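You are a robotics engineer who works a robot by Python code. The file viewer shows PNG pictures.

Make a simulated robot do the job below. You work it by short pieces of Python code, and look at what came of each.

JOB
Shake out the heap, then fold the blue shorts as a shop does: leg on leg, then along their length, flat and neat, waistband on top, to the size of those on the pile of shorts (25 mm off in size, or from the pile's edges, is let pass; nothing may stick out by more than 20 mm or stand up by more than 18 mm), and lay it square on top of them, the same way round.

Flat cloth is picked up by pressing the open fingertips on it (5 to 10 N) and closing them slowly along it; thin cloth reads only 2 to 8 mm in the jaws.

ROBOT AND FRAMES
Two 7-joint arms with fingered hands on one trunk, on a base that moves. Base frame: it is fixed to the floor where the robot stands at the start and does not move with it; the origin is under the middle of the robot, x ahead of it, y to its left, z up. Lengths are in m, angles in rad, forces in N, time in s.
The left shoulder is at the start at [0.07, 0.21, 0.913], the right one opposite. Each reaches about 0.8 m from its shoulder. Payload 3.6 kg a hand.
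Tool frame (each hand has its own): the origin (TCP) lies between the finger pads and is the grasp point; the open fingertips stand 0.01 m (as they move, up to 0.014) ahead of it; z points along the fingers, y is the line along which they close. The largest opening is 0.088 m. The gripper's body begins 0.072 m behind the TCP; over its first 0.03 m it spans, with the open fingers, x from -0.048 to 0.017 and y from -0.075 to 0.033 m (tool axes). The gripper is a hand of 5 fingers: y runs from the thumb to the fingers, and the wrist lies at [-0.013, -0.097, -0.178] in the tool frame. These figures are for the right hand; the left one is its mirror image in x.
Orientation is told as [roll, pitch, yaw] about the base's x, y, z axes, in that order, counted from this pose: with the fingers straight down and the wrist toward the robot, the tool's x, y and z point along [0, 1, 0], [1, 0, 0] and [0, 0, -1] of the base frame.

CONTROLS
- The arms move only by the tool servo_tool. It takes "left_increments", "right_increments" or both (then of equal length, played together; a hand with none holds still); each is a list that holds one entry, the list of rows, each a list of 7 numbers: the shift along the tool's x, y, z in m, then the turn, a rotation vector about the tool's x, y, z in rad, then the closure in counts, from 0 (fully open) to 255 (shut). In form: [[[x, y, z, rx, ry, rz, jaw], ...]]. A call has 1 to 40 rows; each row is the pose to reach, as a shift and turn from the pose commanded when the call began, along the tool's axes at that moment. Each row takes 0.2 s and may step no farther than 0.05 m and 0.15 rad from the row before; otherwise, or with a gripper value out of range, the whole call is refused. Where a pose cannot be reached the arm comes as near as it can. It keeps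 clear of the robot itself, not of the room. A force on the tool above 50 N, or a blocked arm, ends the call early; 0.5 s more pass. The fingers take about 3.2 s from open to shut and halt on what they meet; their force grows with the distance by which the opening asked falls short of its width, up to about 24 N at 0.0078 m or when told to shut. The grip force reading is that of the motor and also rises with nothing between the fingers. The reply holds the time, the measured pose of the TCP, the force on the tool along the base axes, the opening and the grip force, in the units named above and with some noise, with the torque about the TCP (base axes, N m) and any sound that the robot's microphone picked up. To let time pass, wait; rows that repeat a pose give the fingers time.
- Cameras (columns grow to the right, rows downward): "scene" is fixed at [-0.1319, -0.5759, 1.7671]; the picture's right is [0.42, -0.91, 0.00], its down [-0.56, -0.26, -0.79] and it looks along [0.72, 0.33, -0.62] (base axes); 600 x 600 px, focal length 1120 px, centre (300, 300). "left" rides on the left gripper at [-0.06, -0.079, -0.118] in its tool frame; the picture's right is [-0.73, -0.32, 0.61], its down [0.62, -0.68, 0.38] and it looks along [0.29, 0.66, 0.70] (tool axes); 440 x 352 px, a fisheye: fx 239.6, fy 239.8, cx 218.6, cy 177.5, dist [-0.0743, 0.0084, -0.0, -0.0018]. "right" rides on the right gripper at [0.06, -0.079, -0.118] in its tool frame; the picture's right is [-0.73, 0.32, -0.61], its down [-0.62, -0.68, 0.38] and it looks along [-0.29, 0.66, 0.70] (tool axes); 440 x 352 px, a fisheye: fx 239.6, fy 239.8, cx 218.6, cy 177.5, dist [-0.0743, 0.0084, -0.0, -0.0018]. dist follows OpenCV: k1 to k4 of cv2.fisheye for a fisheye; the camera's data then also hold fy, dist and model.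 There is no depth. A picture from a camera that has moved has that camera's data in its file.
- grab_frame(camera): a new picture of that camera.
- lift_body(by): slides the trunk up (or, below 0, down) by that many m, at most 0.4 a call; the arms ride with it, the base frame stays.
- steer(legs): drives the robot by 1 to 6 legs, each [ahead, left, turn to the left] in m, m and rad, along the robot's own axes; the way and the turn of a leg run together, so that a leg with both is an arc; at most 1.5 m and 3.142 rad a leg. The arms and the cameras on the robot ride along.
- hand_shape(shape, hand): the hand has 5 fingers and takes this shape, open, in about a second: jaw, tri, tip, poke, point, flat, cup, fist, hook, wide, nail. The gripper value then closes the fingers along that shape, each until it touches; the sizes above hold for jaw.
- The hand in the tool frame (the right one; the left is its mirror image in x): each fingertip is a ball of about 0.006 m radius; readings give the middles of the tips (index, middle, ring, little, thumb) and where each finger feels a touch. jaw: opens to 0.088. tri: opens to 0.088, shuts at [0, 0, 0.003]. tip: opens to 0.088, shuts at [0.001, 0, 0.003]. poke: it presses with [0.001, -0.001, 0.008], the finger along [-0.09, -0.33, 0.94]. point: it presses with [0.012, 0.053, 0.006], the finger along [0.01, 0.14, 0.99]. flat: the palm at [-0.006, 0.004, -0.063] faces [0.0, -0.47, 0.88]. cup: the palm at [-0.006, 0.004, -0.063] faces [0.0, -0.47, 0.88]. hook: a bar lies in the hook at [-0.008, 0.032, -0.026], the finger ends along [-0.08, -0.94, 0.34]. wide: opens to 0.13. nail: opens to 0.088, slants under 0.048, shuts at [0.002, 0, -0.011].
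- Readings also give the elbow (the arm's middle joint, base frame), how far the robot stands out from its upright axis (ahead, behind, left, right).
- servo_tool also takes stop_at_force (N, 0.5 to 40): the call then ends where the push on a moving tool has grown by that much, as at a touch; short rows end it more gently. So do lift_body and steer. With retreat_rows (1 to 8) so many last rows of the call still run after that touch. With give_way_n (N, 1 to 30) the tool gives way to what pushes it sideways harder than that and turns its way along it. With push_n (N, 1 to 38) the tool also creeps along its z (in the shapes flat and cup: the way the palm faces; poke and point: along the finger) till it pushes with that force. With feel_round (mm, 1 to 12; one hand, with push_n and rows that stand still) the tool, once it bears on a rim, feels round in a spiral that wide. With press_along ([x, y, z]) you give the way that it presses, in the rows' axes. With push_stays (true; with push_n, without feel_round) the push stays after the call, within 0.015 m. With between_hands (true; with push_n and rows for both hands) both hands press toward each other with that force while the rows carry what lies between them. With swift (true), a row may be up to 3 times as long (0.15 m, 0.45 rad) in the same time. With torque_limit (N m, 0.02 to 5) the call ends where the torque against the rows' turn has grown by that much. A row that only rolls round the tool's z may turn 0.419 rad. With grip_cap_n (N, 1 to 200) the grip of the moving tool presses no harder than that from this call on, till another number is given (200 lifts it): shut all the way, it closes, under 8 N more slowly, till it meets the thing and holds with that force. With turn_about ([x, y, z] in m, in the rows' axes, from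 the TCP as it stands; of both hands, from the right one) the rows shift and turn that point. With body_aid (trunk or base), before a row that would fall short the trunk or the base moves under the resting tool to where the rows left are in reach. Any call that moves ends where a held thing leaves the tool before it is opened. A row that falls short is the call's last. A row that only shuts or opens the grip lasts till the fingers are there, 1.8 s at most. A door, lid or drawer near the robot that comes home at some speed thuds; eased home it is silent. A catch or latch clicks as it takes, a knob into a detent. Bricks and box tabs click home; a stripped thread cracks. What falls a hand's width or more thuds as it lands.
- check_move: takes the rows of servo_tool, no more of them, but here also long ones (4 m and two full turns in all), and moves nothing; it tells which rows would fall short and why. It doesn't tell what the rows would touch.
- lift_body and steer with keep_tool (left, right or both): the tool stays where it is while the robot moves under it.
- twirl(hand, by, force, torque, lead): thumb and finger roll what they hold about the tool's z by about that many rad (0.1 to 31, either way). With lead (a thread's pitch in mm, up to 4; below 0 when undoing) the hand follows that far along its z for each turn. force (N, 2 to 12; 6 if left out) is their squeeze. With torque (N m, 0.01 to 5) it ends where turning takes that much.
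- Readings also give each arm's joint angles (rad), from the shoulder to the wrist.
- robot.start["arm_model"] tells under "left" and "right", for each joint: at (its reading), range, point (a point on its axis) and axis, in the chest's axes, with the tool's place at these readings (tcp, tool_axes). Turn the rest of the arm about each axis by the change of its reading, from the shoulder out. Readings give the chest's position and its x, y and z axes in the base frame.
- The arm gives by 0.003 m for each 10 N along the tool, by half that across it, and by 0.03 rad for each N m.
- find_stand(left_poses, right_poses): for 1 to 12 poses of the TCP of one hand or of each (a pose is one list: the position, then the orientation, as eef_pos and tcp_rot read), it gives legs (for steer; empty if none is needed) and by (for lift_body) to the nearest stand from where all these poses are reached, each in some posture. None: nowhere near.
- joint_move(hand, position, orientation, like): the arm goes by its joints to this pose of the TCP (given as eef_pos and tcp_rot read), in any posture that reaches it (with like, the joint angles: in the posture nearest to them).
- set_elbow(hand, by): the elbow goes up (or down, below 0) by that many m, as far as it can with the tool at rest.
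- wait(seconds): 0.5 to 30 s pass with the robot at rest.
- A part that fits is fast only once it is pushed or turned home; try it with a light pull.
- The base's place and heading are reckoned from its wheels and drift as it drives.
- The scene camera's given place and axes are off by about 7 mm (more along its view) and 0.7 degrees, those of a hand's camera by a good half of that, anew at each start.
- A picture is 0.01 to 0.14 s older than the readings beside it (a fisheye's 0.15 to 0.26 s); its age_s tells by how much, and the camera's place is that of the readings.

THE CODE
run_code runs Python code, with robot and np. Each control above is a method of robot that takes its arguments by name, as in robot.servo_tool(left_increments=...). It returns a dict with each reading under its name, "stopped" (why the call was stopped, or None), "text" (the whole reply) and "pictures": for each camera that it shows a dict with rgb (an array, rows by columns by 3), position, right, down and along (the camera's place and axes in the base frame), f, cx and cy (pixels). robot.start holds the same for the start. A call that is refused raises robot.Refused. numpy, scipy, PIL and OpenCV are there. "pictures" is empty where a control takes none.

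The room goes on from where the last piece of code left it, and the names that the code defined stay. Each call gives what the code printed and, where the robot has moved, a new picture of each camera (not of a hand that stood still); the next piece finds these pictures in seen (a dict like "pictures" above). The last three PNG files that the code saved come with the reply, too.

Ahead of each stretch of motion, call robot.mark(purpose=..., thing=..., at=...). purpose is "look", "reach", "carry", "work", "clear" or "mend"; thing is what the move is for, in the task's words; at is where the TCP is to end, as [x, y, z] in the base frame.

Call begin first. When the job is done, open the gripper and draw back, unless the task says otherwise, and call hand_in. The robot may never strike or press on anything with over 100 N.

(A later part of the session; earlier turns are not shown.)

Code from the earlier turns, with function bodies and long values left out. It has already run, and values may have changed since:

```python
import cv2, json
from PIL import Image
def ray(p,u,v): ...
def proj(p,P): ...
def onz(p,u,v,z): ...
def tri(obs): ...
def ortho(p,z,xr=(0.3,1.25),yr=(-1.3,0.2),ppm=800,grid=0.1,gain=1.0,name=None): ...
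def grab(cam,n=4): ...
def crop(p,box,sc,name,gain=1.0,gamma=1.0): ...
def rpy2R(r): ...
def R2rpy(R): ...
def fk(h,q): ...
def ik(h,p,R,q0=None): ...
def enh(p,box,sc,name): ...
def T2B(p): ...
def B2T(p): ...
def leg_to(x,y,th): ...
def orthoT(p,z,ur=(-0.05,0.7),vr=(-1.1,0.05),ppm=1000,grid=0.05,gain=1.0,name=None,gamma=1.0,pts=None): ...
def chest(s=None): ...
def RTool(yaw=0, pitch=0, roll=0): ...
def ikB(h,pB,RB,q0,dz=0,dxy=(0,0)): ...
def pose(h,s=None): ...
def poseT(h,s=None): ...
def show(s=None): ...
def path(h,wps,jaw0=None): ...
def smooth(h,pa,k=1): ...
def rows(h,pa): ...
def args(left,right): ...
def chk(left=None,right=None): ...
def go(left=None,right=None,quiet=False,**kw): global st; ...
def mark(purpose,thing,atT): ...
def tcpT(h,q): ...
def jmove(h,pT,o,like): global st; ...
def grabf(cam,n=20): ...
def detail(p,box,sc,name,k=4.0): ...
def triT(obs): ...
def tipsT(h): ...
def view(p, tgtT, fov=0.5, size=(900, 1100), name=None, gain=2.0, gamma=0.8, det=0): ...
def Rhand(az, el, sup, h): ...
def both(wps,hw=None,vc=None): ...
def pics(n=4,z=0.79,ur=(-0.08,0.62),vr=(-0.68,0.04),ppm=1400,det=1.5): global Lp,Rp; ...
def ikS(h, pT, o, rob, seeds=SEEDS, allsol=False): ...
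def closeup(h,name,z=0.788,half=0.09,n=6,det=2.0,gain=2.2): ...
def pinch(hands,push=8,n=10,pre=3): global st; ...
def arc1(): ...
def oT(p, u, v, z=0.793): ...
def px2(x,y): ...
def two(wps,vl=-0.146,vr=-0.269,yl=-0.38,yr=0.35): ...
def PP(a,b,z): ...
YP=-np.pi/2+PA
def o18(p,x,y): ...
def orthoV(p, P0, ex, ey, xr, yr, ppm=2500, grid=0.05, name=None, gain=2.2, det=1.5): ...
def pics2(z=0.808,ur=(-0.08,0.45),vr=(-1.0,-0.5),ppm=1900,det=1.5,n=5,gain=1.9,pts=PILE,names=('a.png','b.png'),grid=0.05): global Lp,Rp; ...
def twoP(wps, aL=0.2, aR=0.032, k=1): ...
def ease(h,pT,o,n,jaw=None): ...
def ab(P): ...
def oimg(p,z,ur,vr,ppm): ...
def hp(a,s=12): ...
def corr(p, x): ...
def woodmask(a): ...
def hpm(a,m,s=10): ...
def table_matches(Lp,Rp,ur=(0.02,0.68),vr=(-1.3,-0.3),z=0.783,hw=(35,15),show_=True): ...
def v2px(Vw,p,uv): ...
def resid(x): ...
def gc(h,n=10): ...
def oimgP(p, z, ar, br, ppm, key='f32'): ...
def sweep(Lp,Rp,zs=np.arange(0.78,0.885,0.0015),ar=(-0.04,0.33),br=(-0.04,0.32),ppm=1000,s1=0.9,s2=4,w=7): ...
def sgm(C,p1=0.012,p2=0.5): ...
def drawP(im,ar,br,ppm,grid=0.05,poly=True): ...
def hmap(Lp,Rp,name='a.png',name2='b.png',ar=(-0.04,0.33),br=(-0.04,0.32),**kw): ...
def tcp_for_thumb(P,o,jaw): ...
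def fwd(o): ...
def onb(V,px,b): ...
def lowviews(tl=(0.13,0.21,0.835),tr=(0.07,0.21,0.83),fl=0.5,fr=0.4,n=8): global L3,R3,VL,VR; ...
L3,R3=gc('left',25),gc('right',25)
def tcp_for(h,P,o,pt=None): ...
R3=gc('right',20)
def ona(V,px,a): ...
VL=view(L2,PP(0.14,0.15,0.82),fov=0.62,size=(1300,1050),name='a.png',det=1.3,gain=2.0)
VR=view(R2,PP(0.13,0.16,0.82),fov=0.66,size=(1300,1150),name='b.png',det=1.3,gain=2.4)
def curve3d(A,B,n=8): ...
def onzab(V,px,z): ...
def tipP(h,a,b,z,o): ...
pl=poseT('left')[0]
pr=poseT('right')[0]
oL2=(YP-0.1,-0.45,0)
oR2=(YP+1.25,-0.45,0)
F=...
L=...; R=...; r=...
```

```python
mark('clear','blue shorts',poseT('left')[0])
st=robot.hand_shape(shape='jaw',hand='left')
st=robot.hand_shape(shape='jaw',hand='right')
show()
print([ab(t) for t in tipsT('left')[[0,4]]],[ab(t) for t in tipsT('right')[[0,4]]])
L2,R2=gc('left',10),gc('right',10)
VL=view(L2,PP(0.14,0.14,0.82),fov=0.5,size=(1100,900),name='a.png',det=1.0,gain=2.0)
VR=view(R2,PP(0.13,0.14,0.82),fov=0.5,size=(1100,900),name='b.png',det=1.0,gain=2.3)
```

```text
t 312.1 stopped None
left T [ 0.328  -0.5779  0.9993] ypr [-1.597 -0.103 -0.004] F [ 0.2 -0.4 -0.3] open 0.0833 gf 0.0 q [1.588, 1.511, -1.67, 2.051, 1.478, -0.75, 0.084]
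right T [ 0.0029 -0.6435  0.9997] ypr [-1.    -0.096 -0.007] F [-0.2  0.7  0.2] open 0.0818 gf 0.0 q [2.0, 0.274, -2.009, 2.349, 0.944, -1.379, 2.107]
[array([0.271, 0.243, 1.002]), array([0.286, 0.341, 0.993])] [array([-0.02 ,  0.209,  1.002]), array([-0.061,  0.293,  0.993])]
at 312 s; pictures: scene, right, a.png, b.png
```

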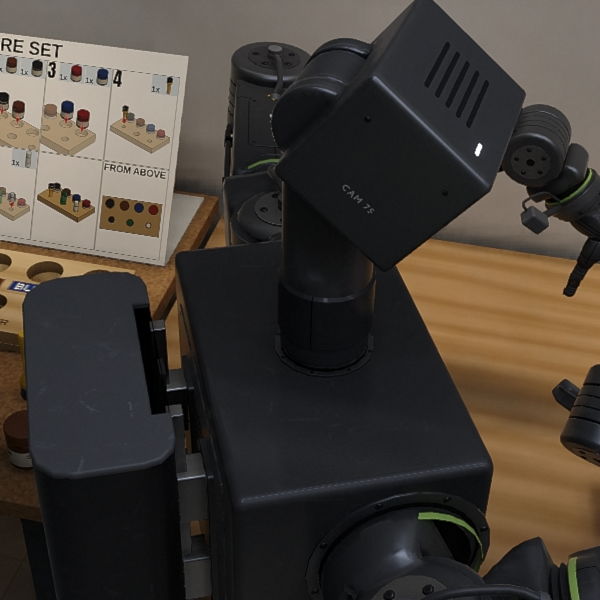

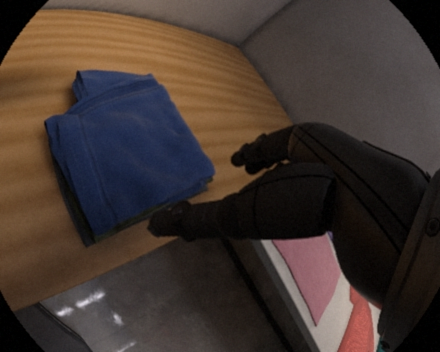

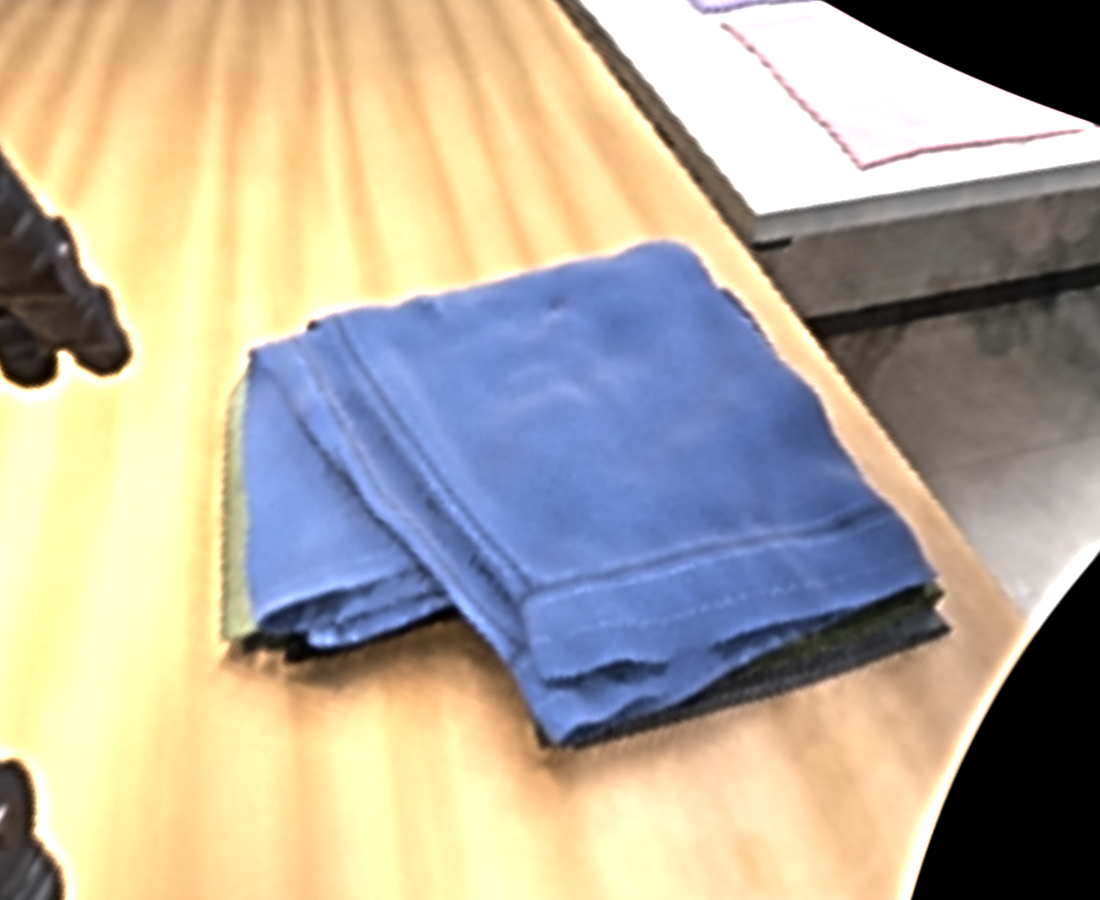

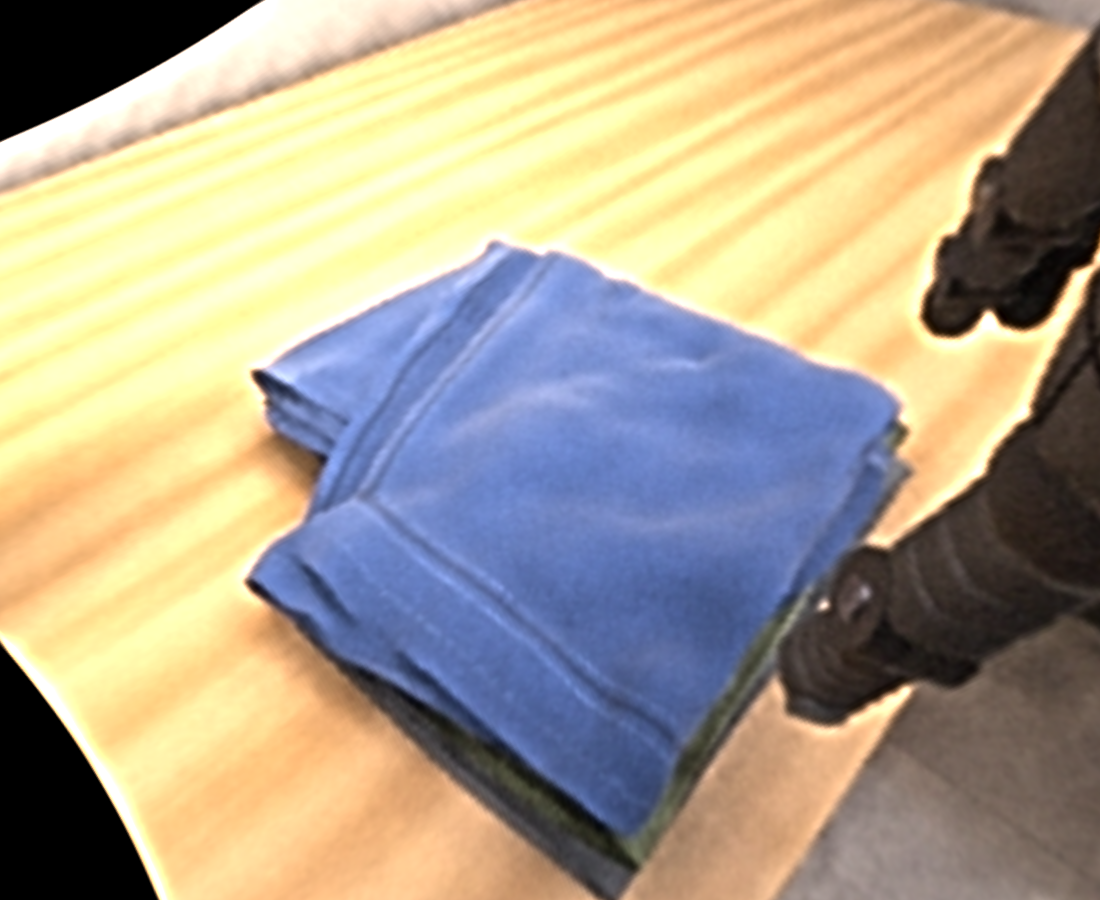

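Request:
hand_in()

```text
Handed in.
```

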